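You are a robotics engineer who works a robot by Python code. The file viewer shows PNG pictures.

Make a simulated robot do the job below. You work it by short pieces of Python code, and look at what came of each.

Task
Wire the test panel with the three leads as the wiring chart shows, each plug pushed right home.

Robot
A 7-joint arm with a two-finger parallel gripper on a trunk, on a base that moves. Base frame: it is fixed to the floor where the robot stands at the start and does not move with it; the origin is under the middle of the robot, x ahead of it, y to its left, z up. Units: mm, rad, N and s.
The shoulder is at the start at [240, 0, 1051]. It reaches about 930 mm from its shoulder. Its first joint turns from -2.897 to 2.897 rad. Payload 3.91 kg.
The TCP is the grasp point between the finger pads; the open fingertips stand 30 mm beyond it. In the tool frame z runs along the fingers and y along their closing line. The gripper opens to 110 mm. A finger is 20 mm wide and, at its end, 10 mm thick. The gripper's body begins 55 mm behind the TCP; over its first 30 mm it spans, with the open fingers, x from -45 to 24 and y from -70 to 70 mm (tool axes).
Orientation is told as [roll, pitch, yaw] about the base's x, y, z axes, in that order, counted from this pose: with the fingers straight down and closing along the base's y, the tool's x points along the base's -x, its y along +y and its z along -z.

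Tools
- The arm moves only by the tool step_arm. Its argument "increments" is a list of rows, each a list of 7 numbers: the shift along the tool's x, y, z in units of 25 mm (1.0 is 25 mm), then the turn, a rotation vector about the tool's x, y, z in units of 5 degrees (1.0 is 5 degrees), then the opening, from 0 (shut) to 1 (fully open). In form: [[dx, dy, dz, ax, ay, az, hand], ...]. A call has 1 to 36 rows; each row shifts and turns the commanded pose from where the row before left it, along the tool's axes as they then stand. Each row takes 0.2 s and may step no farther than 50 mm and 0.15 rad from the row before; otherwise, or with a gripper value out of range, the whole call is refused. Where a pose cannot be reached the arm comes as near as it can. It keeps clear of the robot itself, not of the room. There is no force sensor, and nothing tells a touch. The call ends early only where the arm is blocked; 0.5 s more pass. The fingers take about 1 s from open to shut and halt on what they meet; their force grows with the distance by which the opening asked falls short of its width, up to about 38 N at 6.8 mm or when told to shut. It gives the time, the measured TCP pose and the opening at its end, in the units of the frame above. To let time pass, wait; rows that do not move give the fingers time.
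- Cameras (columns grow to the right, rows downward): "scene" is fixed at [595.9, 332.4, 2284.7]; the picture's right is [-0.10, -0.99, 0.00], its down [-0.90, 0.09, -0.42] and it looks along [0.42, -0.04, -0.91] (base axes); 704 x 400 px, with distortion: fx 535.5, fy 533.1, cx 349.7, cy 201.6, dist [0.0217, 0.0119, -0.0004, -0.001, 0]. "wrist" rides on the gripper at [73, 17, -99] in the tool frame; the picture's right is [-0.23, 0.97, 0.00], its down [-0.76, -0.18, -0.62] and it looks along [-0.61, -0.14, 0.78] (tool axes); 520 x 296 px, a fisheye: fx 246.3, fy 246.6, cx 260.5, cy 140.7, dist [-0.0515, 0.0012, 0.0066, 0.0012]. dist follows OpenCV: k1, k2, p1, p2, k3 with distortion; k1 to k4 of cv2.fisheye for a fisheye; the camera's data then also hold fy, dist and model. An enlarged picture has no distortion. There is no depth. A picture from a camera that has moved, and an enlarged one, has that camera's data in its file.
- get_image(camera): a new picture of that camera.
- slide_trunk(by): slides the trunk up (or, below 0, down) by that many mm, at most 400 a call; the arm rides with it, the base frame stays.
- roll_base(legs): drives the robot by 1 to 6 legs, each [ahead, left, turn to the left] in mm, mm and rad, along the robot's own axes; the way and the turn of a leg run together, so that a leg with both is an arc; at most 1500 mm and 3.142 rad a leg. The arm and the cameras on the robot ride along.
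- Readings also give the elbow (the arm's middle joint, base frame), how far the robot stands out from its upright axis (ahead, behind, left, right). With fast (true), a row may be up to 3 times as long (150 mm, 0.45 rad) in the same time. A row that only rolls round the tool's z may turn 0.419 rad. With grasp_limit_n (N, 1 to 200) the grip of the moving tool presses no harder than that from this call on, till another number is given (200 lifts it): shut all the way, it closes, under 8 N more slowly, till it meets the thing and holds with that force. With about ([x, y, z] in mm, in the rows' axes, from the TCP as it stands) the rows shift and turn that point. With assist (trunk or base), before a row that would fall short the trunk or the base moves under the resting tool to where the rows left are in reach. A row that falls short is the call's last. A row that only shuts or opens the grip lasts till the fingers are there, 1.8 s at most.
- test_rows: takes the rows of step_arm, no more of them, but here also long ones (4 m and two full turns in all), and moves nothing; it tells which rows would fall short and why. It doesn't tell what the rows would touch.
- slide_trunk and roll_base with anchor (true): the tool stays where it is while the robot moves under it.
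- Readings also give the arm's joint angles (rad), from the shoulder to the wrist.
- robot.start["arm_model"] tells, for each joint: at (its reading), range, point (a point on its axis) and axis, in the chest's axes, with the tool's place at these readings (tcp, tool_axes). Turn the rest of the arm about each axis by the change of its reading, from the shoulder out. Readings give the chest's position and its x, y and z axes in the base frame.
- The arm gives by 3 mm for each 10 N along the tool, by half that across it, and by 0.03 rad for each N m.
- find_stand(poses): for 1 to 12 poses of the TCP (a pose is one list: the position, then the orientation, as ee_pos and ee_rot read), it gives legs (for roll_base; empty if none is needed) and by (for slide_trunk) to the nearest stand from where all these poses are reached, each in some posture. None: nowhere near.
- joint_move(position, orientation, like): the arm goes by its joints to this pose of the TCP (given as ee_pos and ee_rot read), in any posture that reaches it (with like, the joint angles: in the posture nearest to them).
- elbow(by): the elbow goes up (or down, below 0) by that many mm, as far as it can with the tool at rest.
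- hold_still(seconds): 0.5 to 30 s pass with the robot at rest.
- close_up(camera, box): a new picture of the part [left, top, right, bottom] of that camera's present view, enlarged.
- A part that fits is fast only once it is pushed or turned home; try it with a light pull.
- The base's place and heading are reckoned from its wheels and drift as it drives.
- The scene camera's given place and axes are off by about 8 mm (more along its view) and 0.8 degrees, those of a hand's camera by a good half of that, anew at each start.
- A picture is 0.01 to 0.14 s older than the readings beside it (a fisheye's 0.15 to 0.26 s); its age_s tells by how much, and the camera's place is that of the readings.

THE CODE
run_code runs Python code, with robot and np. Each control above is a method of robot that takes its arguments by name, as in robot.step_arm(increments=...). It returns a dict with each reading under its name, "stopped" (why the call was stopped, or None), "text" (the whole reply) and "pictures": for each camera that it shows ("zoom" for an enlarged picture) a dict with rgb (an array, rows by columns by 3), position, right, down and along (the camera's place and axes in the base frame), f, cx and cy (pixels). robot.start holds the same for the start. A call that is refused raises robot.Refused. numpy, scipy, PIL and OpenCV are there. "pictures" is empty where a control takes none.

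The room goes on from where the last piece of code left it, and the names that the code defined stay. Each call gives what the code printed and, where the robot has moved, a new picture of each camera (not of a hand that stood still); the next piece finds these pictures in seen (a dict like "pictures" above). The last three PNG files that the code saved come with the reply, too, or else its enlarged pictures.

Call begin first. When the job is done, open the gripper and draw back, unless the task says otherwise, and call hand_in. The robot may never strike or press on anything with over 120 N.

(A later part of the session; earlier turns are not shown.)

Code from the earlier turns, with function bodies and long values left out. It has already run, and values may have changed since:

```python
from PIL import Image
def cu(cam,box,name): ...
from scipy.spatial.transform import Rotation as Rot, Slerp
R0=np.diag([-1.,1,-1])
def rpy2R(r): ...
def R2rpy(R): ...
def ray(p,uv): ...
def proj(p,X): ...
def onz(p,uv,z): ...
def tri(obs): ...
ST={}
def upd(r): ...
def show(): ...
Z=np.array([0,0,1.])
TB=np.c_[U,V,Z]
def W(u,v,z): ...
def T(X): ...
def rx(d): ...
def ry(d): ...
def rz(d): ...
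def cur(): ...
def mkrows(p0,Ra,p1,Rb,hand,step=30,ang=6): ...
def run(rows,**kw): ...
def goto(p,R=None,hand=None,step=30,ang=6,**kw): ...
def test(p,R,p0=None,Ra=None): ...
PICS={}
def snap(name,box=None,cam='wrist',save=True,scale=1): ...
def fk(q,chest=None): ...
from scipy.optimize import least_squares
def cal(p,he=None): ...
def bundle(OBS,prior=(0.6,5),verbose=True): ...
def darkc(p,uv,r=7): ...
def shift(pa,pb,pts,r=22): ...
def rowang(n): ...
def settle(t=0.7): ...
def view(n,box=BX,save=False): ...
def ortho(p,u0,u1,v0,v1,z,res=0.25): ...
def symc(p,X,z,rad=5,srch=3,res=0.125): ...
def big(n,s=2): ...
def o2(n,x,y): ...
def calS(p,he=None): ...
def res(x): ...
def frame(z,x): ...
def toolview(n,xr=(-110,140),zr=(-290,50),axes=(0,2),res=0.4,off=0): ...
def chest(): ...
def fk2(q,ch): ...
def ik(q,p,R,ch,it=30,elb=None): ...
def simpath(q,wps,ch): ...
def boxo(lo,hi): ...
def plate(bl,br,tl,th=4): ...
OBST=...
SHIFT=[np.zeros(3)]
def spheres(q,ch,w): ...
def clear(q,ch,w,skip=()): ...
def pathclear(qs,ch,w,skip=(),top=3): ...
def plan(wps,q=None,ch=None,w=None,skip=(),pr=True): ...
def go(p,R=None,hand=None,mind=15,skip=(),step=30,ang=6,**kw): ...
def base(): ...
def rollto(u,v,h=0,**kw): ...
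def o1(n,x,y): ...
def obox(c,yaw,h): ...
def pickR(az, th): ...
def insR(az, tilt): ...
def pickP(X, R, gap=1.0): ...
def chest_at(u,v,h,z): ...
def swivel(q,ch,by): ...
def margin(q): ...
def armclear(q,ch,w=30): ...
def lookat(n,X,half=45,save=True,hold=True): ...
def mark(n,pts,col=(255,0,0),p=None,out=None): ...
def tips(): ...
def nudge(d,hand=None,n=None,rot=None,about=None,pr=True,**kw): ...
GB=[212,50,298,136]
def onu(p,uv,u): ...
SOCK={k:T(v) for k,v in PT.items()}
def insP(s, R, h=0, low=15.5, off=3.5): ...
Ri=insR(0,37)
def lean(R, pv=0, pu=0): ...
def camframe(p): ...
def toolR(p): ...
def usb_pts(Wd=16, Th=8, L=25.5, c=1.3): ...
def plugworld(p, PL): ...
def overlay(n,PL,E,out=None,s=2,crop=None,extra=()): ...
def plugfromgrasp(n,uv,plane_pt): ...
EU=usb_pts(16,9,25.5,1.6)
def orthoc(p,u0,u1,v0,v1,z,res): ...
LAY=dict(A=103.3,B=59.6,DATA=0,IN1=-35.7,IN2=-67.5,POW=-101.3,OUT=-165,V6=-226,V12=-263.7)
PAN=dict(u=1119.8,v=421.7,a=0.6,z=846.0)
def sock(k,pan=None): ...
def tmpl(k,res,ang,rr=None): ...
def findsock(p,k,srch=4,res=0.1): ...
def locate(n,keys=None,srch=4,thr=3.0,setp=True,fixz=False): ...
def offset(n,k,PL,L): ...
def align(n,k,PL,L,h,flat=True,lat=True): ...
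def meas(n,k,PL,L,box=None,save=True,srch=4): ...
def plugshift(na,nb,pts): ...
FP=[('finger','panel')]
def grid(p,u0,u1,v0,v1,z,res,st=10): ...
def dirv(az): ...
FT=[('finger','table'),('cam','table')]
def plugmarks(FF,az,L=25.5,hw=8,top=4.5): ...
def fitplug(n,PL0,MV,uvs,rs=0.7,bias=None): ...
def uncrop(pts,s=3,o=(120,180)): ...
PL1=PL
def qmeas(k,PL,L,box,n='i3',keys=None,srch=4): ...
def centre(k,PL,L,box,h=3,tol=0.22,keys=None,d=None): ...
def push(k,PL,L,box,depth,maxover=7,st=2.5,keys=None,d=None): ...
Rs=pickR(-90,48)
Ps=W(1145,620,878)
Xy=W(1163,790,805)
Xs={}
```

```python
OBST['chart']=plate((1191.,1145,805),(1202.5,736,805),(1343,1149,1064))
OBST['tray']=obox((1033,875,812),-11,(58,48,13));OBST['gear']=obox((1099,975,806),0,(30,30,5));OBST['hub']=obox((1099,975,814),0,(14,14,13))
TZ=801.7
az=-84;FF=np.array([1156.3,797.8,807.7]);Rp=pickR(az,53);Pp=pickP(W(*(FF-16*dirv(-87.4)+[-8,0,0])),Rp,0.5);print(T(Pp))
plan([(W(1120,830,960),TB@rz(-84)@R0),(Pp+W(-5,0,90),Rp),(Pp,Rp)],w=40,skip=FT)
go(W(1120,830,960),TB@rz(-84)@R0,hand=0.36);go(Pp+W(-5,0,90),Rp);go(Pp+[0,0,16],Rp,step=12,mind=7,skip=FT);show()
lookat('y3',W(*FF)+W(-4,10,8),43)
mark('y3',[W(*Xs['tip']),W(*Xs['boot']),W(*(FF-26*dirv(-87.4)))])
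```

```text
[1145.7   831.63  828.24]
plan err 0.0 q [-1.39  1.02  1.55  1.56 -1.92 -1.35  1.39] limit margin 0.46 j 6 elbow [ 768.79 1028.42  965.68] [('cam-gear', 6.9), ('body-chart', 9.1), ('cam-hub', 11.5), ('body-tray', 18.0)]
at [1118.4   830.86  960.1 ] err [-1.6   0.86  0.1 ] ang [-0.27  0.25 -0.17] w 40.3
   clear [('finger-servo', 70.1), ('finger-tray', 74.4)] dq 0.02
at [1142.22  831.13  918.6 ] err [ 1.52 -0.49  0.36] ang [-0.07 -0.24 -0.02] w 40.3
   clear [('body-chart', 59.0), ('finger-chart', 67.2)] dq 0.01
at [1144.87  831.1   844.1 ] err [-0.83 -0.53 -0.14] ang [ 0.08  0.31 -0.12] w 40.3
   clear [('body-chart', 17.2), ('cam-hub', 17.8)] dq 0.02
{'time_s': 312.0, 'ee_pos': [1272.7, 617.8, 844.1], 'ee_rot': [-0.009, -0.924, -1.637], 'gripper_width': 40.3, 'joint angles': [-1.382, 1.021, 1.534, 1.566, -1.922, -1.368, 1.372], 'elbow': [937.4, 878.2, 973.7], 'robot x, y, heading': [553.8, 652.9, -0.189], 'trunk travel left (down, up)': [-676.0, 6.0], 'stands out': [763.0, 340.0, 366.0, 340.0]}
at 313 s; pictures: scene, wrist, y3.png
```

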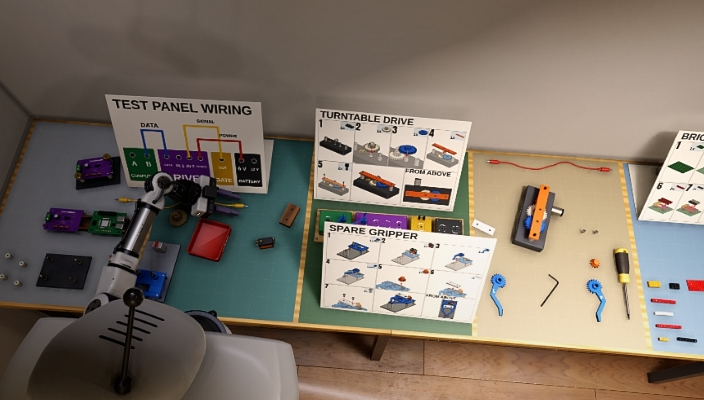

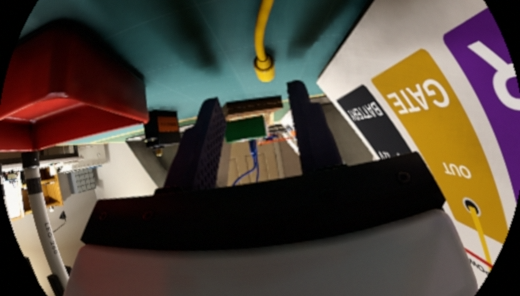

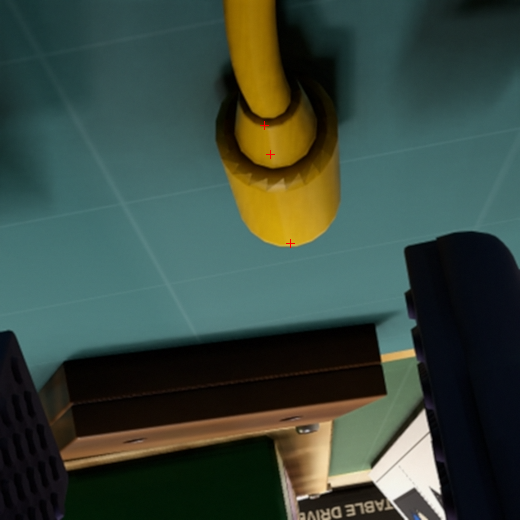

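```python
X,e=tri([o1('y1',186,120),o1('y2',494,197),o1('y3',269.5,98)]);print('boot',T(X),e)
def wantshift(n,uv_rear,FFest,azp,hplug=6.0,low=16.0,Lb=26):
    p=cal(PICS[n]);o,A=plugworld(p,PL1);d=ray(p,uv_rear);dv=W(*dirv(azp));rear_est=W(*FFest)-Lb*dv
    rear=p['position']+d*((rear_est-p['position'])@dv)/(d@dv)
    want=o+A[:,2]*(25.5+low-14.25-Lb)+Z*(hplug-4.5)
    print('rear',T(rear),'shift',T(rear-want));return T(rear-want)
FF=FF+[0,T(X)[1]-832.67,0]
sh=wantshift('y3',(276,127),FF,-87.4)
nudge([sh[0]-8,sh[1],0]);nudge([0,0,sh[2]+1]);settle();snap('y4',GB,save=False);overlay('y4',PL1,EU,s=1);
```

```text
boot [1155.39  832.48  805.75] [0.7318388495162057, 0.5727368617274116, 0.41271467954137014]
rear [1156.09  823.63  805.25] shift [ 10.25   1.36 -16.51]
nudged [3.26 1.09 0.6 ] at [1148.09  832.38  845.  ] w 40.3
nudged [ -0.1    2.83 -16.5 ] at [1148.    835.21  828.5 ] w 40.3
at 315 s; pictures: scene, wrist, y4.png
```

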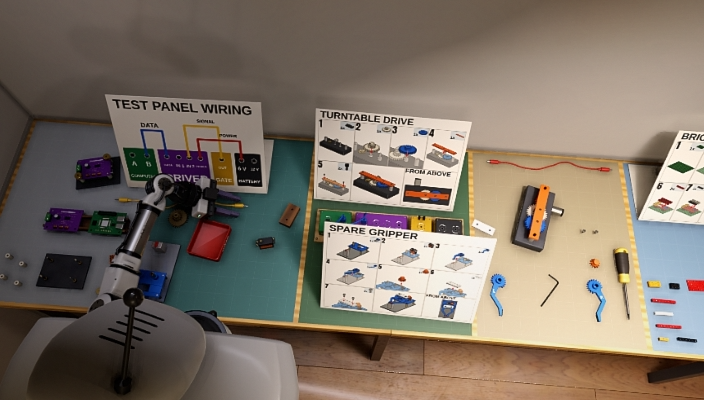

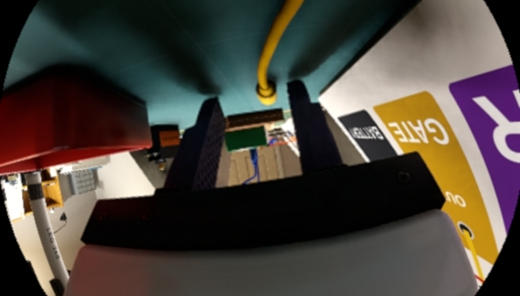

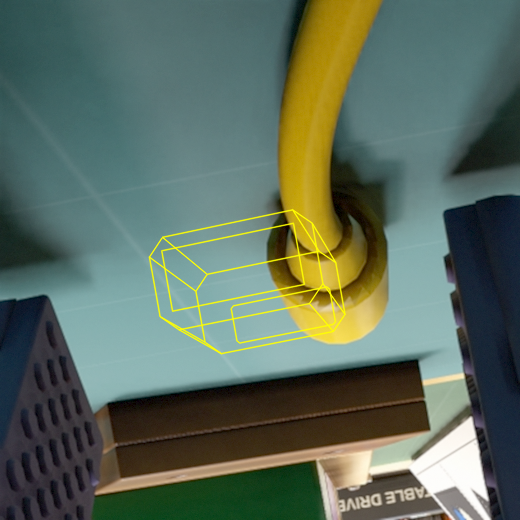

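```python
sh=wantshift('y4',(327,247),FF,-87.4)
nudge([0,sh[1],sh[2]])
for h in (0.3,0.24,0.18,0.13): nudge([0,0,0],hand=h,n=2,pr=False)
settle();snap('y5',GB,save=False)
nudge([0,0,0],hand=0.0);settle();snap('y6',GB,save=False);show()
Image.fromarray(np.hstack([overlay('y5',PL1,[],'',s=1),overlay('y6',PL1,EU,'',s=1)])).save('a.png')
```

```text
rear [1155.42  823.6   806.23] shift [ 9.06 -0.85 -2.16]
nudged [-1.75 -2.14 -2.4 ] at [1146.26  832.97  826.4 ] w 40.3
nudged [0. 0. 0.] at [1146.26  832.97  826.4 ] w 10.7
{'time_s': 321.8, 'ee_pos': [1274.4, 619.4, 826.4], 'ee_rot': [-0.009, -0.923, -1.637], 'gripper_width': 10.7, 'joint angles': [-1.379, 0.997, 1.541, 1.536, -1.902, -1.368, 1.401], 'elbow': [934.0, 873.3, 966.6], 'robot x, y, heading': [553.8, 652.9, -0.189], 'trunk travel left (down, up)': [-676.0, 6.0], 'stands out': [764.0, 340.0, 362.0, 340.0]}
at 322 s; pictures: scene, wrist, a.png
```

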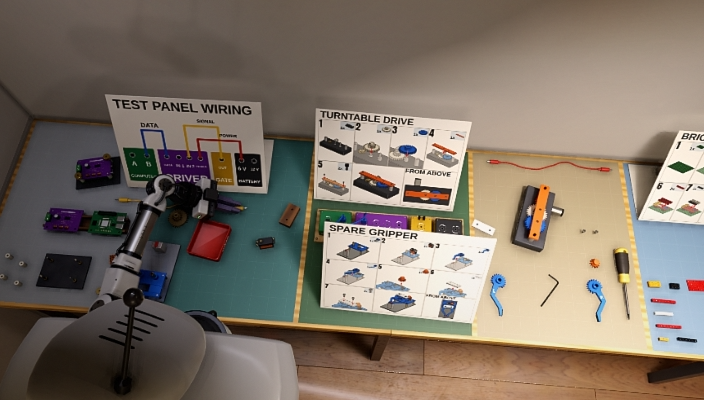

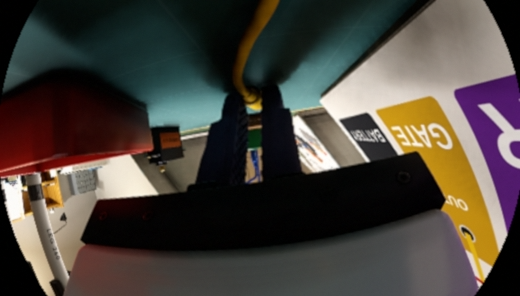

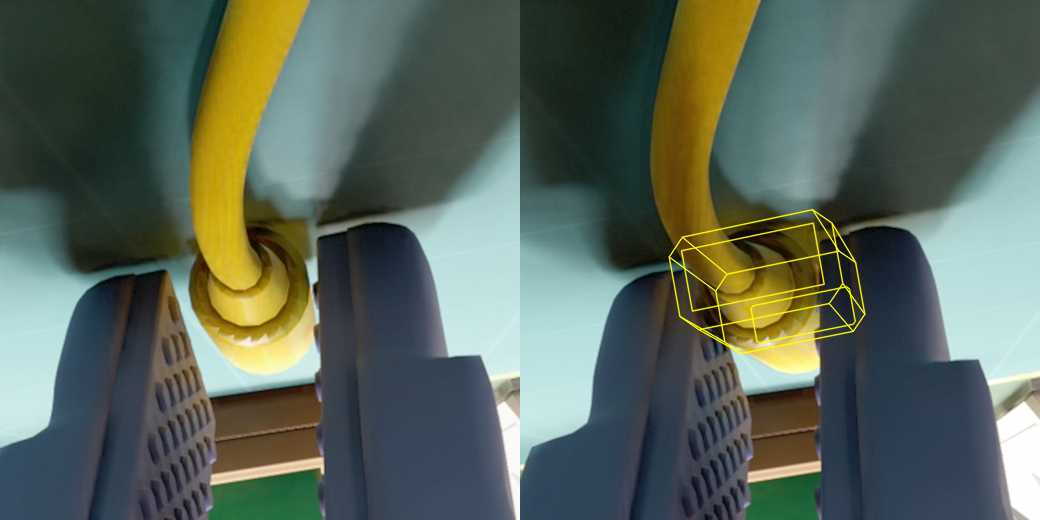

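```python
PICS['yg']=PICS['y6']
nudge([-3,0,30]);
wps=[(W(1140,870,960),Rp),(W(1135,960,1100),Rp),(W(1130,980,1260),Rp)]
plan(wps)
for P_,R_ in wps: go(P_,R_,step=15)
settle(1.5);snap('y7',GB,save=False);overlay('y7',PL1,[],s=1);snap('s3',[60,60,280,260],cam='scene');show()
```

```text
nudged [-1.53  1.76 29.8 ] at [1144.73  834.73  856.2 ] w 10.7
plan err 0.0 q [-1.3   1.66  1.04  1.17 -2.43 -1.89  1.16] limit margin 0.12 j 6 elbow [ 804.61 1068.47 1209.45] [('body-chart', 22.7), ('cam-hub', 26.0), ('finger-table', 29.9), ('cam-gear', 32.9)]
at [1139.65  867.85  963.2 ] err [-0.35 -2.15  3.2 ] ang [ 0.16 -0.25  0.1 ] w 10.6
   clear [('body-chart', 22.7), ('cam-hub', 26.0)] dq 0.01
at [1134.72  960.11 1096.1 ] err [-0.28  0.11 -3.9 ] ang [0.02 0.28 0.04] w 10.6
   clear [('body-chart', 83.2), ('cam-chart', 100.2)] dq 0.01
at [1129.71  979.74 1262.  ] err [-0.29 -0.26  2.  ] ang [ 0.1  -0.18 -0.11] w 10.6
   clear [('body-chart', 151.7), ('cam-chart', 169.0)] dq 0.00
{'time_s': 332.7, 'ee_pos': [1283.8, 767.0, 1262.2], 'ee_rot': [0.008, -0.924, -1.648], 'gripper_width': 10.6, 'joint angles': [-1.297, 1.665, 1.047, 1.164, -2.44, -1.887, 1.159], 'elbow': [979.3, 910.8, 1211.8], 'robot x, y, heading': [553.8, 652.9, -0.189], 'trunk travel left (down, up)': [-676.0, 6.0], 'stands out': [745.0, 340.0, 469.0, 340.0]}
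at 333 s; pictures: scene, wrist, y7.png, s3.png
```

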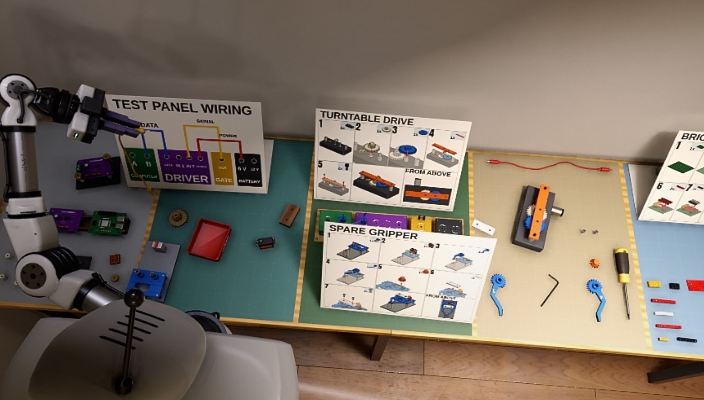

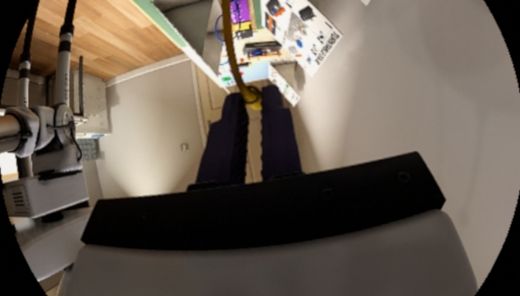

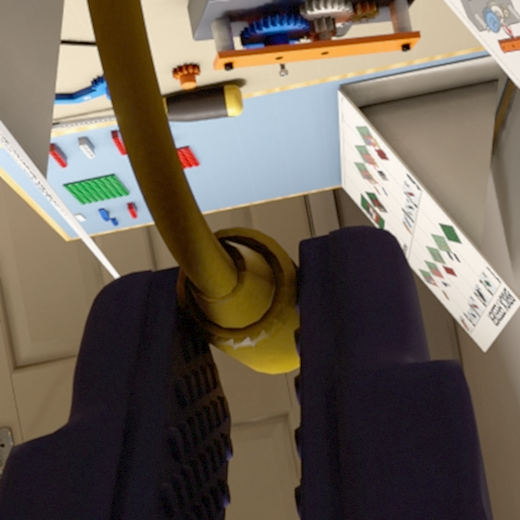

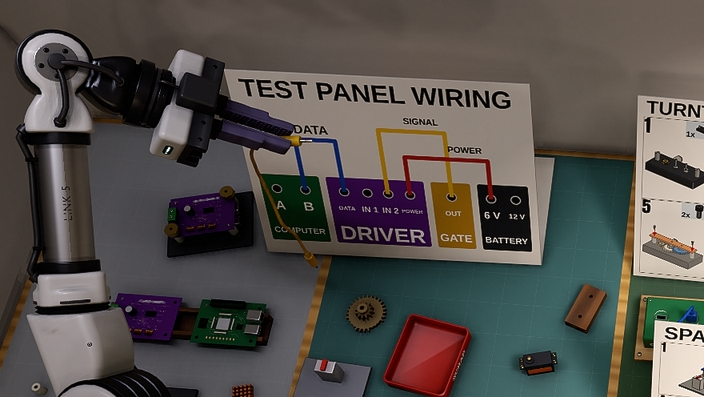

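```python
Rc=pickR(-90,53)
go(W(1140,800,1345),Rc,step=15);show()
rollto(462,400);settle(1);snap('s3',[260,60,480,260],cam='scene');print(T(cur()[0]))
```

```text
at [1141.55  800.65 1347.1 ] err [1.55 0.65 2.1 ] ang [0.   0.35 0.28] w 10.6
   clear [('body-wall', 211.0), ('wrist-wall', 223.2)] dq 0.01
{'time_s': 336.0, 'ee_pos': [1264.1, 588.4, 1347.1], 'ee_rot': [-0.01, -0.926, -1.734], 'gripper_width': 10.6, 'joint angles': [-1.126, 1.794, 0.991, 1.358, -2.553, -1.686, 0.883], 'elbow': [1022.7, 867.6, 1259.8], 'robot x, y, heading': [553.8, 652.9, -0.189], 'trunk travel left (down, up)': [-676.0, 6.0], 'stands out': [763.0, 340.0, 365.0, 340.0]}
base [468.91 393.68   0.01]
[1174.81  465.69 1345.9 ]
at 340 s; pictures: scene, wrist, s3.png
```

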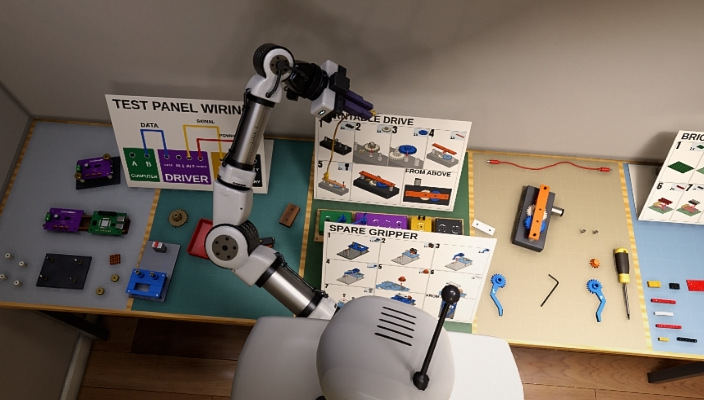

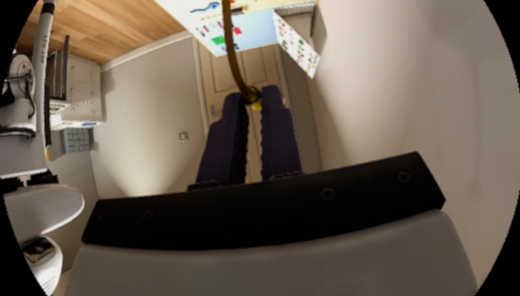

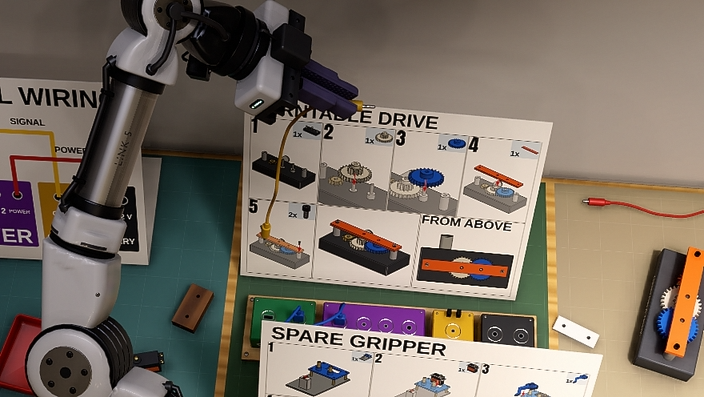

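```python
rollto(465,100)
TZ=800.5
OBST['white']=obox((1154,60,803),0,(25,36,3))
R1=lean(Ri,-8,-25)
wps=[(W(1150,10,1300),Rc),(W(1125,30,1190),R1)]
qs,e,c=plan(wps)
plan([(W(1120,40,1080),R1),(W(1120,140,1000),lean(Ri,-8,-12)),(insP(SOCK['OUT'],Ri,50),lean(Ri,0,-3)),(insP(SOCK['OUT'],Ri,0),Ri)],q=qs[-1],skip=FP)
for P_,R_ in wps: go(P_,R_,step=12,ang=4)
settle(2);show();snap('y8',[130,0,370,240]);snap('s3',[400,120,580,320],cam='scene');
```

```text
base [465.78  97.16   0.01]
plan err 0.0 q [-0.78  2.16  1.47  1.71 -2.27 -1.81 -0.99] limit margin 0.0 j 2 elbow [ 938.67  281.2  1365.96] [('elbow-front', 139.1), ('finger-front', 143.2), ('fore-front', 172.0), ('body-wall', 181.7)]
plan err 0.0 q [-0.9   1.64  1.97  1.39 -1.99 -1.78 -0.41] limit margin 0.0 j 2 elbow [ 951.36  360.46 1172.85] [('wrist-back', 8.2), ('fore-back', 21.8), ('neck-back', 23.4), ('motor-back', 26.5)]
at [1149.04   10.35 1299.8 ] err [-0.96  0.35 -0.2 ] ang [ 0.1  -0.09 -0.15] w 10.6
   clear [('elbow-front', 139.1), ('fore-front', 172.0)] dq 0.07
at [1126.51   30.21 1190.5 ] err [1.51 0.21 0.5 ] ang [-0.31 -0.27 -0.09] w 10.6
   clear [('elbow-front', 119.9), ('finger-front', 143.2)] dq 0.09
{'time_s': 357.5, 'ee_pos': [1114.5, -167.6, 1190.3], 'ee_rot': [0.137, 0.202, -0.151], 'gripper_width': 10.6, 'joint angles': [-0.766, 2.072, 1.393, 1.716, -2.201, -1.876, -1.044], 'elbow': [986.9, 120.1, 1342.9], 'robot x, y, heading': [475.6, 13.9, -0.169], 'trunk travel left (down, up)': [-677.0, 5.0], 'stands out': [758.0, 340.0, 340.0, 340.0]}
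at 358 s; pictures: scene, wrist, y8.png, s3.png
```

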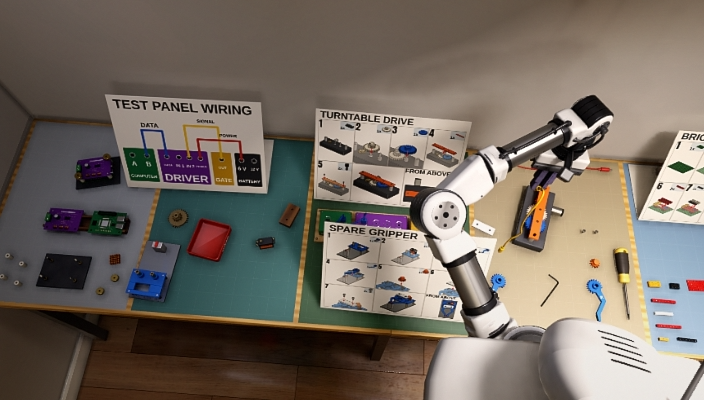

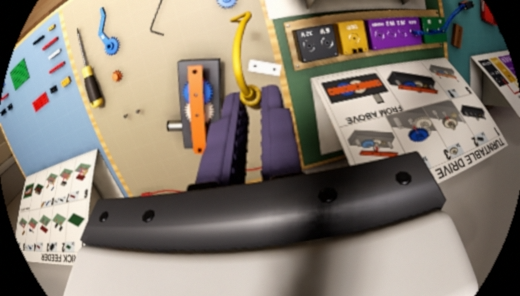

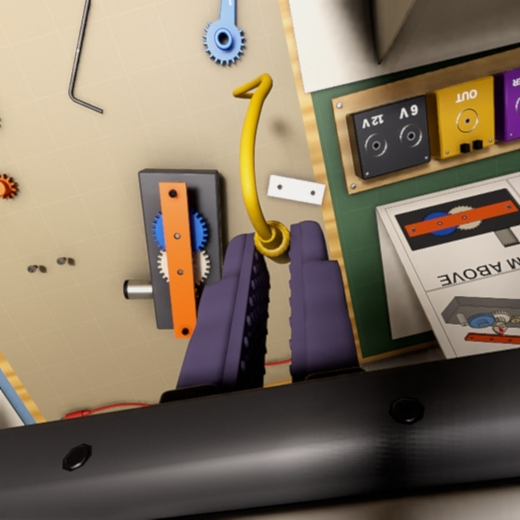

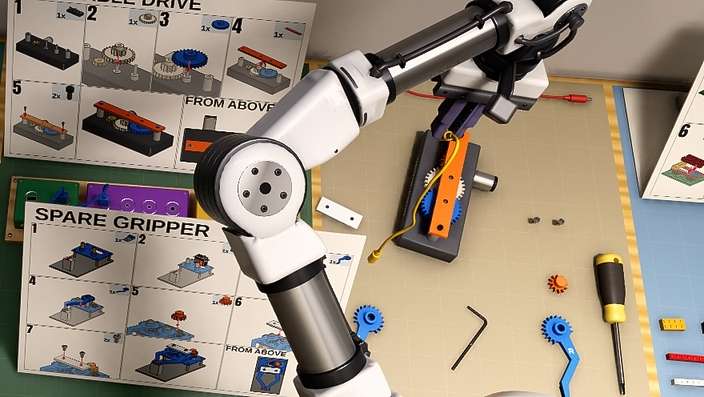

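```python
p=cal(PICS['y8'])
for k,uv in dict(V12=(375,145),V6=(411,135),OUT=(468,120)).items(): print(k,T(onz(p,uv,846)))
x=T(onz(p,(468,120),846));PAN.update(u=x[0],v=x[1]+165,a=0.0,z=846.0)
lookat('y9',W(*sock('OUT')),70,save=False,hold=False);locate('y9',thr=8)
def setshift(k='OUT'):
    SHIFT[0]=sock(k)-np.array([1124.3+0.003*-LAY[k],414.9+LAY[k],PAN['z']]);print('shift',SHIFT[0])
setshift()
ps=calS(PICS['s3']);ps=dict(ps,position=ps['position']+TB@SHIFT[0])
for z in (830,850,870,890): print(T(onz(ps,(372,260),z)),T(onz(p,(250,92),z)))
print('claw',T(onz(p,(223,40),806)),'turn',T(onz(p,(218,171),825)),T(onz(p,(140,169),825)),'bar',T(onz(p,(173,183),870)),'white',T(onz(p,(271,176),804)),T(onz(p,(325,185),804)),'foot',T(onz(p,(302,93),802)),'board',T(onz(p,(333,100),810)))
```

```text
V12 [1126.42  160.54  846.  ]
V6 [1125.4   199.58  846.  ]
OUT [1124.6   261.02  846.  ]
{'IN1': ([1122.3, 389.72], 17.4), 'IN2': ([1123.0, 357.82], 16.8), 'POW': ([1123.6, 323.92], 16.8), 'OUT': ([1124.8, 260.12], 13.7), 'V6': ([1126.0, 199.32], 20.4), 'V12': ([1126.8, 161.52], 19.8)}
panel [1121.57  425.12    1.11  846.22] res [-0.03  0.09  0.05  0.01 -0.   -0.08 -0.04 -0.14 -0.02  0.09  0.05  0.  ]
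shift [-0.01 10.26  0.  ]
[1075.5    33.35  830.  ] [1049.73   45.19  830.  ]
[1068.     39.13  850.  ] [1050.81   44.78  850.  ]
[1060.51   44.9   870.  ] [1051.9    44.36  870.  ]
[1053.01   50.68  890.  ] [1052.99   43.94  890.  ]
claw [997.84  31.09 806.  ] turn [1115.6    -8.56  825.  ] [1094.63  -88.83  825.  ] bar [1112.54  -50.85  870.  ] white [1136.61   47.25  804.  ] [1161.24  107.22  804.  ] foot [1061.2   100.45  802.  ] board [1075.2  131.   810. ]
at 358 s; pictures: 484_zoom.png
```

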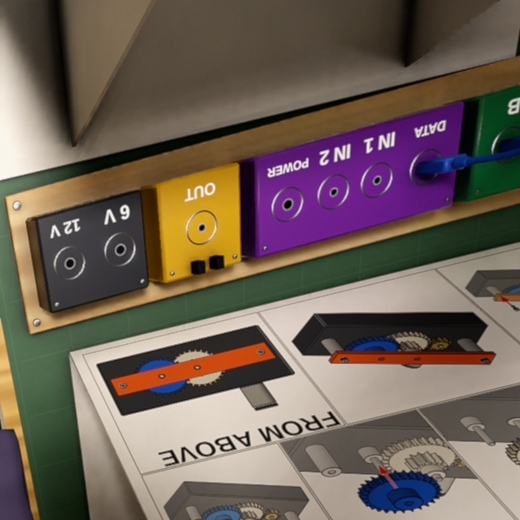

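```python
go(W(1157,38,1135),R1,step=8);settle(1.5)
go(W(1157,38,1118),R1,step=5)
go(W(1130,38,1108),R1,step=5)
go(W(1105,38,1068),R1,step=5);settle(1);snap('y8',[130,0,370,240],save=False)
go(W(1110,110,1010),lean(Ri,-12,-18),step=8,ang=2);settle(1);snap('y9',[80,0,320,240],save=False)
Image.fromarray(np.hstack([PICS['y8']['rgb'],PICS['y9']['rgb']])).save('a.png');show()
```

```text
at [1155.5    38.01 1135.  ] err [-1.5   0.01  0.  ] ang [ 0.35 -0.01  0.58] w 10.6
   clear [('finger-front', 139.3), ('wrist-wall', 158.8)] dq 0.01
at [1156.92   38.56 1115.6 ] err [-0.08  0.56 -2.4 ] ang [-0.06  0.22 -0.3 ] w 10.6
   clear [('finger-front', 135.5), ('wrist-wall', 158.7)] dq 0.01
at [1131.14   36.72 1110.3 ] err [ 1.14 -1.28  2.3 ] ang [-0.06  0.22 -0.3 ] w 10.6
   clear [('finger-front', 109.2), ('body-front', 150.3)] dq 0.01
at [1104.31   39.67 1066.4 ] err [-0.69  1.67 -1.6 ] ang [-0.19 -0.23  0.23] w 10.6
   clear [('finger-front', 88.0), ('body-front', 104.4)] dq 0.01
at [1110.43  108.1  1011.7 ] err [ 0.43 -1.9   1.7 ] ang [0.45 0.18 0.17] w 10.6
   clear [('cam-front', 77.1), ('finger-front', 82.4)] dq 0.01
{'time_s': 371.3, 'ee_pos': [1112.3, -87.6, 1011.6], 'ee_rot': [0.227, 0.328, -0.099], 'gripper_width': 10.6, 'joint angles': [-0.878, 1.862, 1.684, 1.901, -1.977, -1.735, -1.012], 'elbow': [995.8, 170.3, 1262.2], 'robot x, y, heading': [475.6, 13.9, -0.169], 'trunk travel left (down, up)': [-677.0, 5.0], 'stands out': [773.0, 340.0, 340.0, 340.0]}
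at 371 s; pictures: scene, wrist, a.png
```

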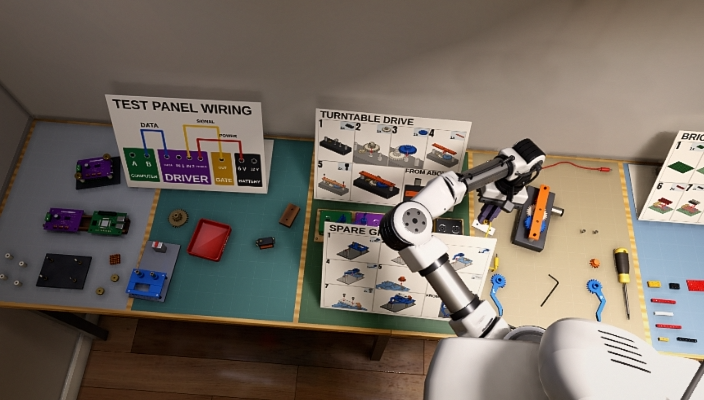

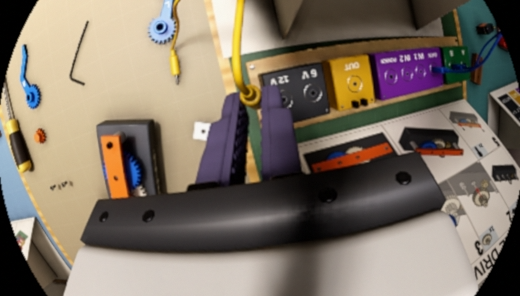

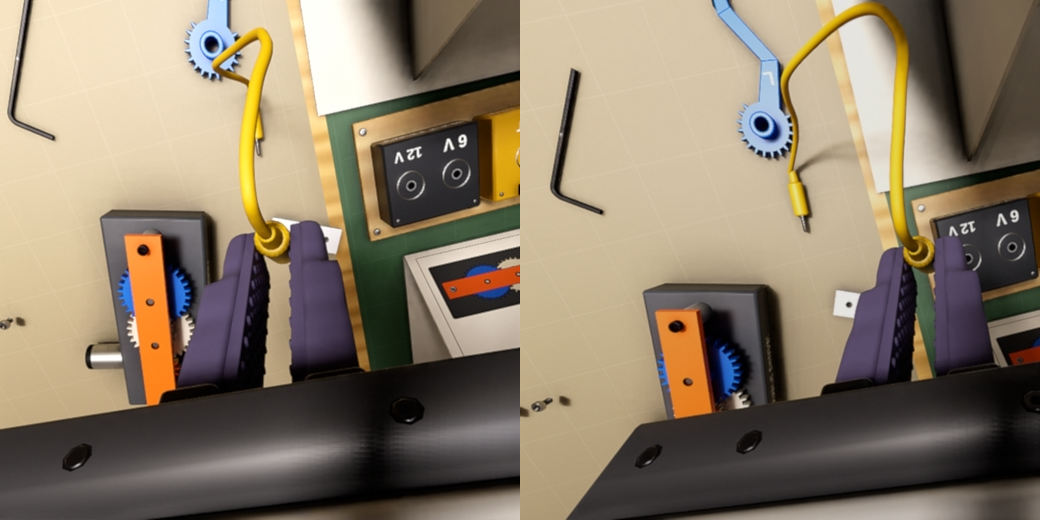

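```python
go(W(1135,200,975),lean(Ri,-10,-10),step=8,ang=2)
go(W(1140,260,945),lean(Ri,0,-4),step=8,ang=2);settle(1)
def cyl_pts(r=6,L=26,c=1.2,pin=13,rp=1.75):
    E=[]
    for z,rr in [(0,r-c),(c,r),(L-c,r),(L+pin,rp),(-9,2.7)]:
        P_=[np.array([rr*np.cos(t),rr*np.sin(t),z]) for t in np.linspace(0,2*np.pi,37)];E+=[(P_[i],P_[i+1]) for i in range(36)]
    return E
EY=cyl_pts()
PLY=plugfromgrasp('yg',(239,284),W(1146,823.6,805))
snap('g0',GB,save=False);snap('i1',[150,0,350,200])
Image.fromarray(np.hstack([overlay('g0',PLY,EY,'',3,(160,200,330,400)),overlay('g0',PLY,[],'',3,(160,200,330,400))])).save('a.png');show()
```

```text
at [1134.29  199.49  974.1 ] err [-0.71 -0.51 -0.9 ] ang [-0.06 -0.48 -0.41] w 10.6
   clear [('cam-front', 79.5), ('body-front', 89.0)] dq 0.01
at [1139.5   261.05  944.8 ] err [-0.5   1.05 -0.2 ] ang [0.02 0.12 0.29] w 10.6
   clear [('fore-front', 58.3), ('wrist-back', 60.6)] dq 0.05
rear centre [1144.81  823.48  804.97] in tool [11.49 -2.32 20.34]
{'time_s': 381.8, 'ee_pos': [1167.6, 57.6, 945.0], 'ee_rot': [0.0, 0.578, -0.171], 'gripper_width': 10.6, 'joint angles': [-1.0, 1.731, 1.869, 1.501, -2.005, -1.813, -0.445], 'elbow': [975.8, 210.2, 1210.9], 'robot x, y, heading': [475.6, 13.9, -0.169], 'trunk travel left (down, up)': [-677.0, 5.0], 'stands out': [850.0, 340.0, 355.0, 340.0]}
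at 382 s; pictures: scene, wrist, i1.png, a.png
```

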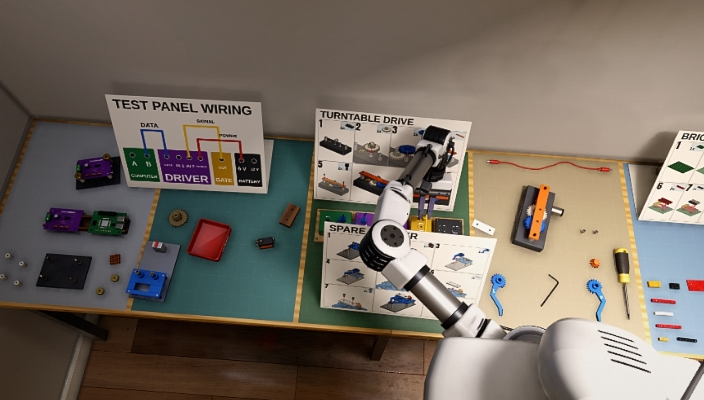

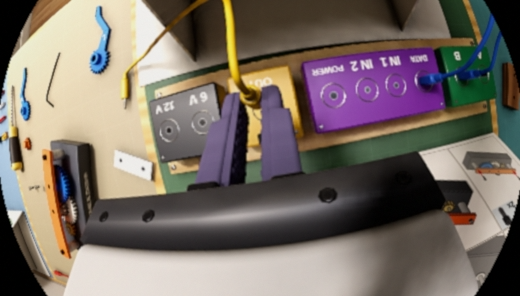

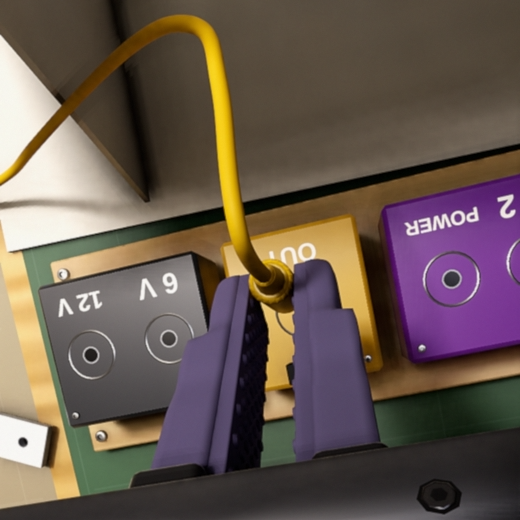

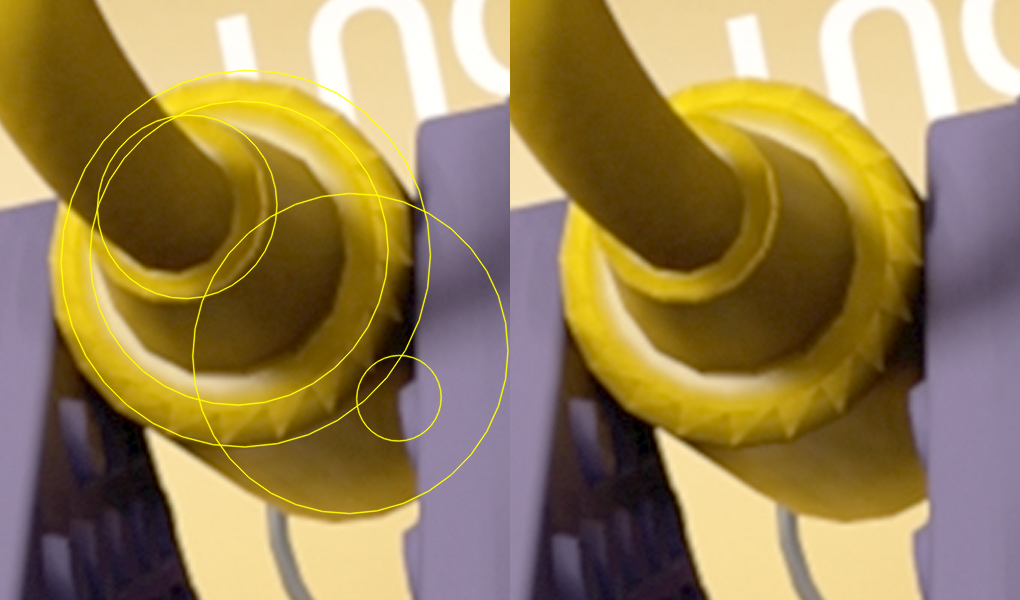

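```python
def fitcyl(n,PL0,rings,rs=0.8,zs=1.5):
    p=cal(PICS[n]);rings=[(z,r,[ray(p,uv) for uv in uvs]) for z,r,uvs in rings]
    def mk(x): return (PL0[0]+PL0[1]@x[:3],PL0[1]@Rot.from_rotvec(np.radians([x[3],x[4],0])).as_matrix())
    def res(x):
        o,A=plugworld(p,mk(x));out=[];c=A.T@(p['position']-o)
        for z,r,ds in rings:
            for d in ds:
                d=A.T@d;q=c+d*(z-c[2])/d[2];out.append((np.hypot(q[0],q[1])-r)/0.1)
        return np.r_[out,x[2]/zs,x[3:]/rs]
    s=least_squares(res,np.zeros(5));print('fit',s.x,'res',(s.fun[:-3]*.1).round(2));return mk(s.x)
uc=lambda pts:uncrop(pts,3,(160,200))
PLY1=fitcyl('g0',PLY,[(1.2,5.95,uc([(50,260),(235,79),(330,104),(385,163),(410,250),(232,446),(100,390),(330,410),(175,90)])),(24.8,5.95,uc([(340,521),(290,513),(415,497)]))])
PB3=[150,0,360,210]
locate('i1',thr=10);offset('i1','OUT',PLY1,39);setshift()
align('i1','OUT',PLY1,39,14,flat=False);d=qmeas('OUT',PLY1,39,PB3);print(pathclear([ST['joint angles']],chest(),11))
snap('g1',GB,save=False);Image.fromarray(np.hstack([PICS['i3']['rgb'],overlay('g1',PLY1,EY,'',s=1)])).save('a.png')
```

```text
fit [ 0.31 -0.72  1.65  0.02 -0.77] res [-0.   -0.04  0.05  0.   -0.03  0.01 -0.04 -0.08 -0.07  0.04 -0.01 -0.01]
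{'POW': ([1121.44, 322.54], 26.8), 'V6': ([1123.97, 197.97], 26.7), 'V12': ([1124.7, 160.07], 26.8)}
panel [1119.44  423.83    1.15  846.28] res [-0.   -0.02  0.01  0.12 -0.01 -0.07]
tip-socket [-2.    1.56 48.31] lean(deg) du,dv [ 4.72 -0.11] yaw -1.05
shift [-2.05  8.97  0.  ]
nudged [  6.09  -0.54 -38.1 ] at [1145.57  260.61  906.9 ] w 10.6
  [3] tip-socket [-1.55 -0.31 12.69] lean(deg) du,dv [-0.01 -0.08] yaw -1.03
[('wrist-back', 20.4), ('finger-panel', 32.8), ('fore-back', 33.4)]
at 385 s; pictures: scene, wrist, a.png
```

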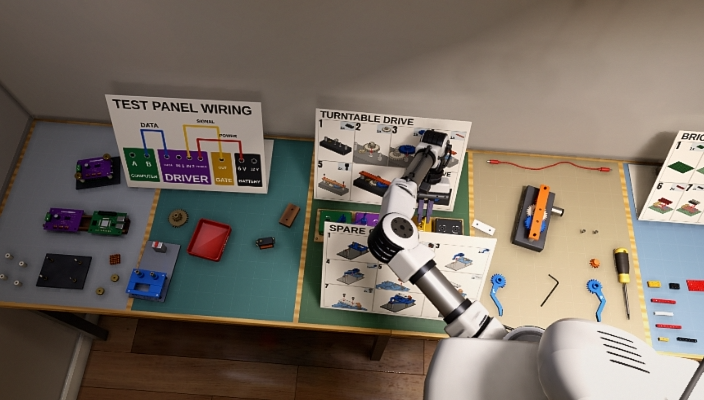

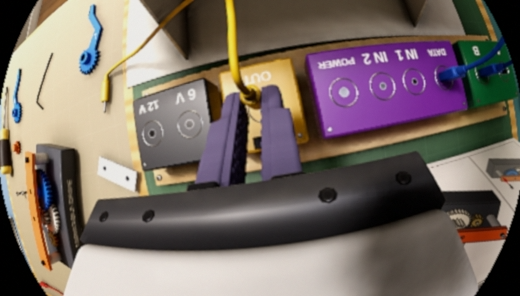

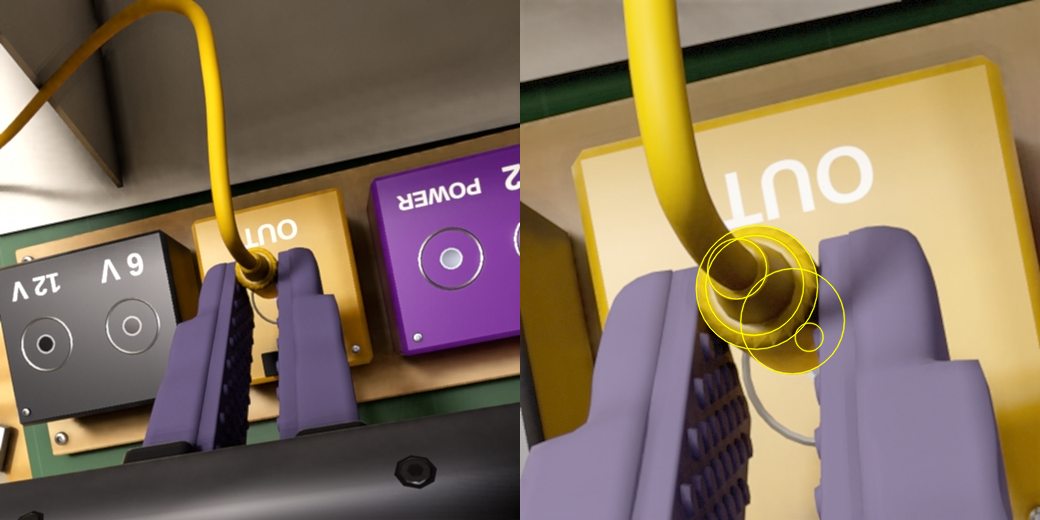

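```python
LAY.update(V6=-225.9,V12=-263.8,OUT=-165.1)
def look2(PL,E): snap('g1',GB,save=False);Image.fromarray(np.hstack([PICS['i3']['rgb'],overlay('g1',PL,E,'',s=1)])).save('a.png');print('tips above panel',[round(T(x)[2]-PAN['z'],1) for x in tips()])
d=centre('OUT',PLY1,39,PB3,d=d,tol=0.45)
if np.abs(d[:2]).max()<0.7: d,cmd=push('OUT',PLY1,39,PB3,12.5,maxover=4.5,d=d)
look2(PLY1,EY)
```

```text
[3] tip-socket [1.58 0.13 3.89] lean(deg) du,dv [ 0.   -0.06] yaw -1.05
  [3] tip-socket [0.03 0.92 3.8 ] lean(deg) du,dv [ 0.01 -0.08] yaw -1.04
  [3] tip-socket [-0.85 -0.18  1.64] lean(deg) du,dv [-0.01 -0.14] yaw -1.04
  [3] tip-socket [0.49 0.07 3.15] lean(deg) du,dv [ 0.06 -0.13] yaw -1.04
  [3] tip-socket [0.46 0.08 3.02] lean(deg) du,dv [ 0.06 -0.13] yaw -1.04
  [3] tip-socket [0.47 0.09 3.  ] lean(deg) du,dv [ 0.06 -0.13] yaw -1.04
  [3] tip-socket [-0.45 -0.06  4.11] lean(deg) du,dv [0.1 0. ] yaw -1.08
cmd 1.6  [3] tip-socket [-0.48 -0.06  1.98] lean(deg) du,dv [ 0.01 -0.07] yaw -1.06
cmd -0.9  [3] tip-socket [ 0.48 -0.   -0.55] lean(deg) du,dv [-0.01 -0.1 ] yaw -1.07
cmd -3.4  [3] tip-socket [-0.09 -0.18 -2.68] lean(deg) du,dv [-0.04 -0.11] yaw -1.03
cmd -5.9  [3] tip-socket [-0.12 -0.1  -4.26] lean(deg) du,dv [-0.16 -0.13] yaw -1.01
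cmd -8.4  [2] tip-socket [-0.06 -0.11 -7.03] lean(deg) du,dv [-0.17 -0.01] yaw -1.03
cmd -10.9  [2] tip-socket [-0.09 -0.12 -7.8 ] lean(deg) du,dv [-0.47  0.15] yaw -1.03
cmd -13.4  [2] tip-socket [-0.07 -0.12 -9.51] lean(deg) du,dv [-0.41 -0.09] yaw -1.05
cmd -15.9  [2] tip-socket [ -0.08  -0.12 -12.03] lean(deg) du,dv [-0.63 -0.3 ] yaw -1.02
cmd -18.4  [2] tip-socket [ -0.09  -0.13 -13.64] lean(deg) du,dv [-0.54  0.04] yaw -1.02
tips above panel [np.float64(3.2), np.float64(3.3), np.float64(15.6), np.float64(15.7)]
at 404 s; pictures: scene, wrist, a.png
```

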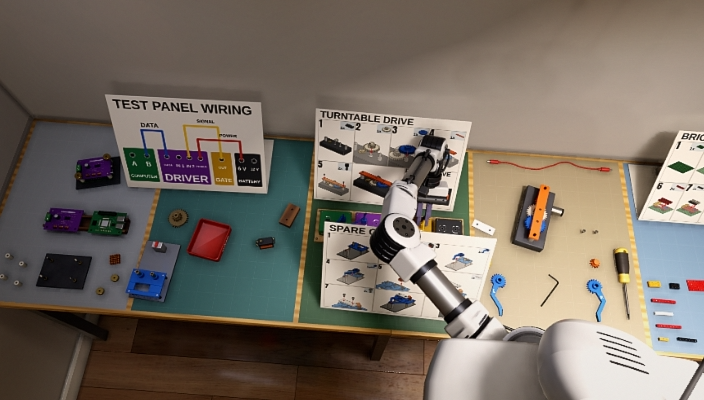

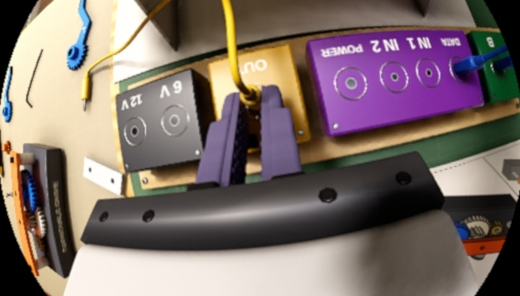

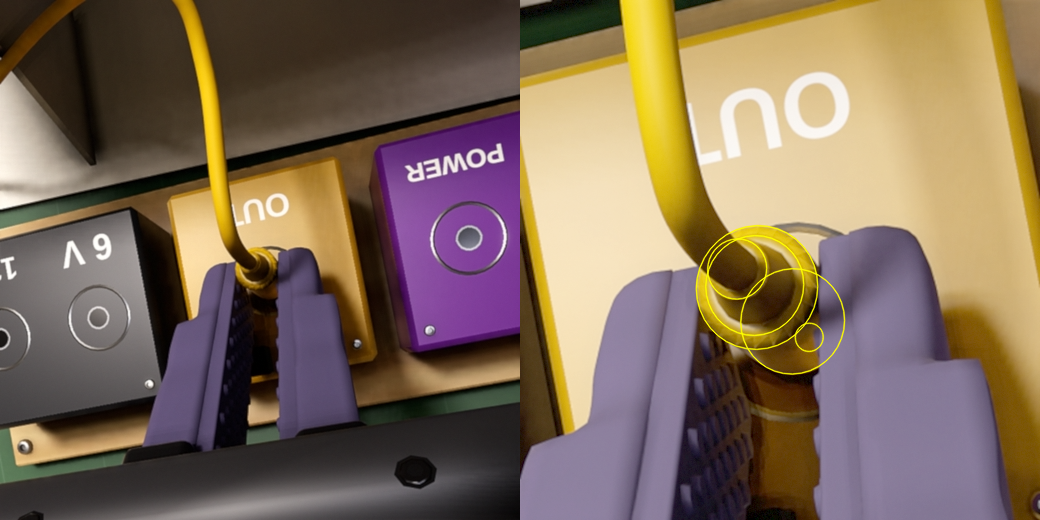

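```python
def finish(k,PL,L,box,d,cmd,over=8.5):
    for i in range(5):
        if d[2]-cmd>=over-.8: break
        st=min(2.2,over-(d[2]-cmd));nudge([0,0,-st],pr=False);cmd-=st;print('cmd %.1f'%cmd,end='');d=qmeas(k,PL,L,box)
    print('tips above panel',[round(T(x)[2]-PAN['z'],1) for x in tips()[:2]])
    up=d[2]-cmd+1.2;nudge([0,0,up],pr=False);print('pull',end='');d=qmeas(k,PL,L,box);nudge([0,0,-1.2],pr=False);return d
d=finish('OUT',PLY1,39,PB3,d,cmd);look2(PLY1,EY)
```

```text
cmd -20.6  [2] tip-socket [ -0.09  -0.08 -13.6 ] lean(deg) du,dv [-0.79  0.  ] yaw -1.04
cmd -22.1  [2] tip-socket [ -0.13  -0.12 -13.73] lean(deg) du,dv [-0.79  0.04] yaw -1.1
tips above panel [np.float64(3.1), np.float64(3.1)]
pull  [2] tip-socket [  0.03  -0.12 -13.51] lean(deg) du,dv [0.14 0.13] yaw -1.15
tips above panel [np.float64(3.7), np.float64(3.7), np.float64(15.9), np.float64(15.9)]
at 408 s; pictures: scene, wrist, a.png
```

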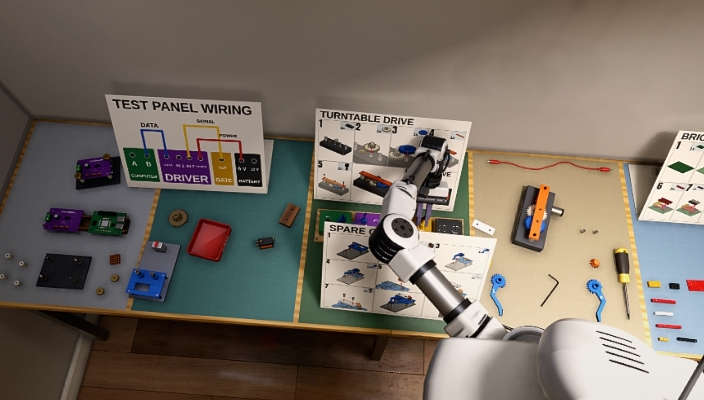

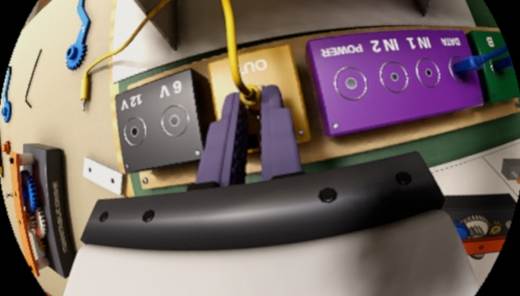

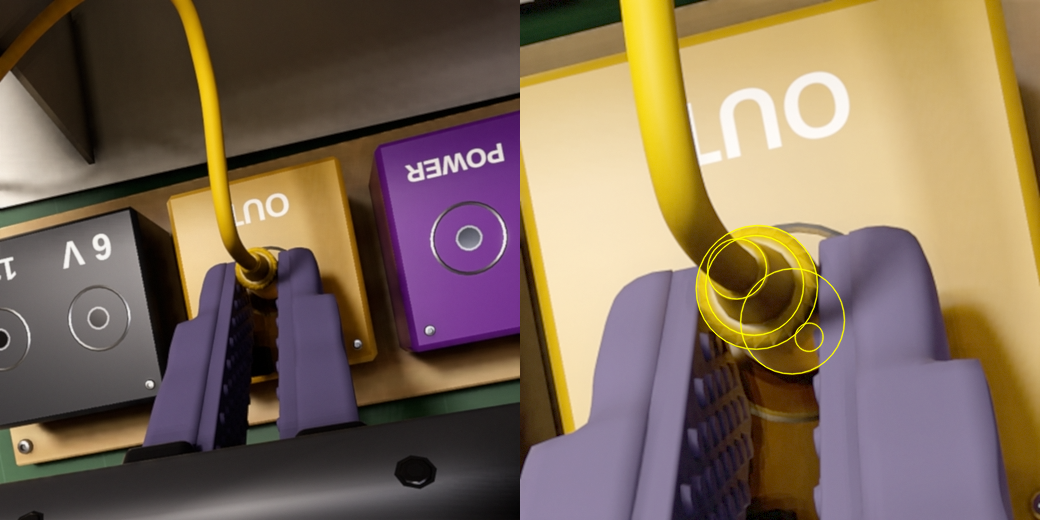

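```python
nudge([0,0,0],hand=0.22)
P,R=cur();go(P+W(16,0,50),R,mind=8,step=10,skip=FP)
go(W(1170,200,1030),lean(Ri,0,-22),step=20)
go(W(1150,60,1090),TB@R0,step=25,hand=0.6)
rollto(350,-20)
Xy=W(1050,50,806)
go(W(1020,10,990),TB@rz(20)@R0);lookat('y1',Xy,43);snap('y1b',[130,0,400,270]);show()
```

```text
nudged [-1.7  -1.32  1.  ] at [1144.    257.99  880.3 ] w 24.5
Traceback (most recent call last):
  File "code90", line 3, in <module>
    P,R=cur();go(P+W(16,0,50),R,mind=8,step=10,skip=FP)
              ~~^^^^^^^^^^^^^^^^^^^^^^^^^^^^^^^^^^^^^^^
  File "code23", line 50, in go
    if e>2 or c[0][1]<mind: raise RuntimeError('unsafe %s %s'%(e,c))
                            ^^^^^^^^^^^^^^^^^^^^^^^^^^^^^^^^^^^^^^^^
RuntimeError: unsafe 0.0002507178577509358 [('wrist-back', 6.3), ('fore-back', 19.2), ('neck-back', 21.0), ('motor-back', 25.1)]
at 409 s; pictures: scene, wrist
```

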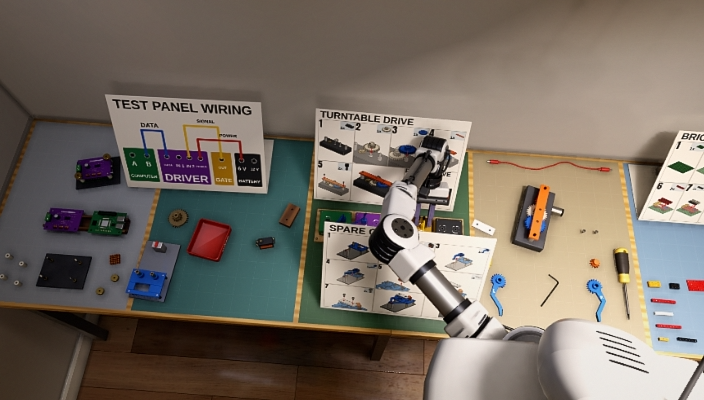

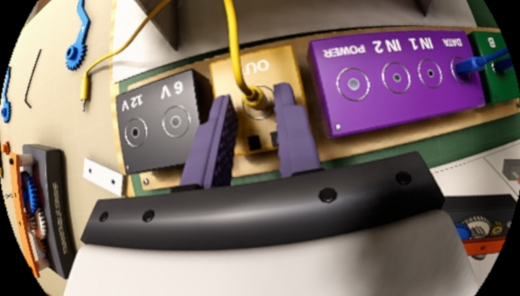

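```python
P,R=cur();go(P+W(10,0,55),R,mind=5,step=10,skip=FP)
go(W(1170,200,1030),lean(Ri,0,-22),step=20)
go(W(1150,60,1090),TB@R0,step=25,hand=0.6)
rollto(350,-20)
Xy=W(1050,50,806)
go(W(1020,10,990),TB@rz(20)@R0);lookat('y1',Xy,43);snap('y1b',[130,0,400,270]);show()
```

```text
at [1155.12  257.13  935.5 ] err [ 1.12 -0.87  0.2 ] ang [-0.09  0.02  0.07] w 24.5
   clear [('wrist-back', 6.3), ('fore-back', 19.2)] dq 0.01
at [1169.79  202.04 1030.6 ] err [-0.21  2.04  0.6 ] ang [ 0.09 -0.12  0.03] w 24.5
   clear [('wrist-back', 25.9), ('fore-back', 38.8)] dq 0.02
at [1151.43   60.85 1088.7 ] err [ 1.43  0.85 -1.3 ] ang [-0.28  0.4   0.12] w 65.4
   clear [('motor-back', 108.1), ('finger-back', 117.7)] dq 0.19
base [346.31 -18.04   0.  ]
at [1020.17    9.67  990.  ] err [ 0.17 -0.33  0.  ] ang [0.04 0.12 0.05] w 65.4
   clear [('body-front', 18.7), ('finger-front', 41.3)] dq 0.01
{'time_s': 419.2, 'ee_pos': [1006.0, -169.2, 990.1], 'ee_rot': [0.001, 0.002, 0.174], 'gripper_width': 65.4, 'joint angles': [-1.08, 1.792, 1.611, 2.025, -1.754, -1.442, -1.272], 'elbow': [815.5, 134.4, 1234.7], 'robot x, y, heading': [337.6, -78.5, -0.176], 'trunk travel left (down, up)': [-674.0, 9.0], 'stands out': [730.0, 340.0, 367.0, 340.0]}
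at 419 s; pictures: scene, wrist, y1.png, y1b.png
```

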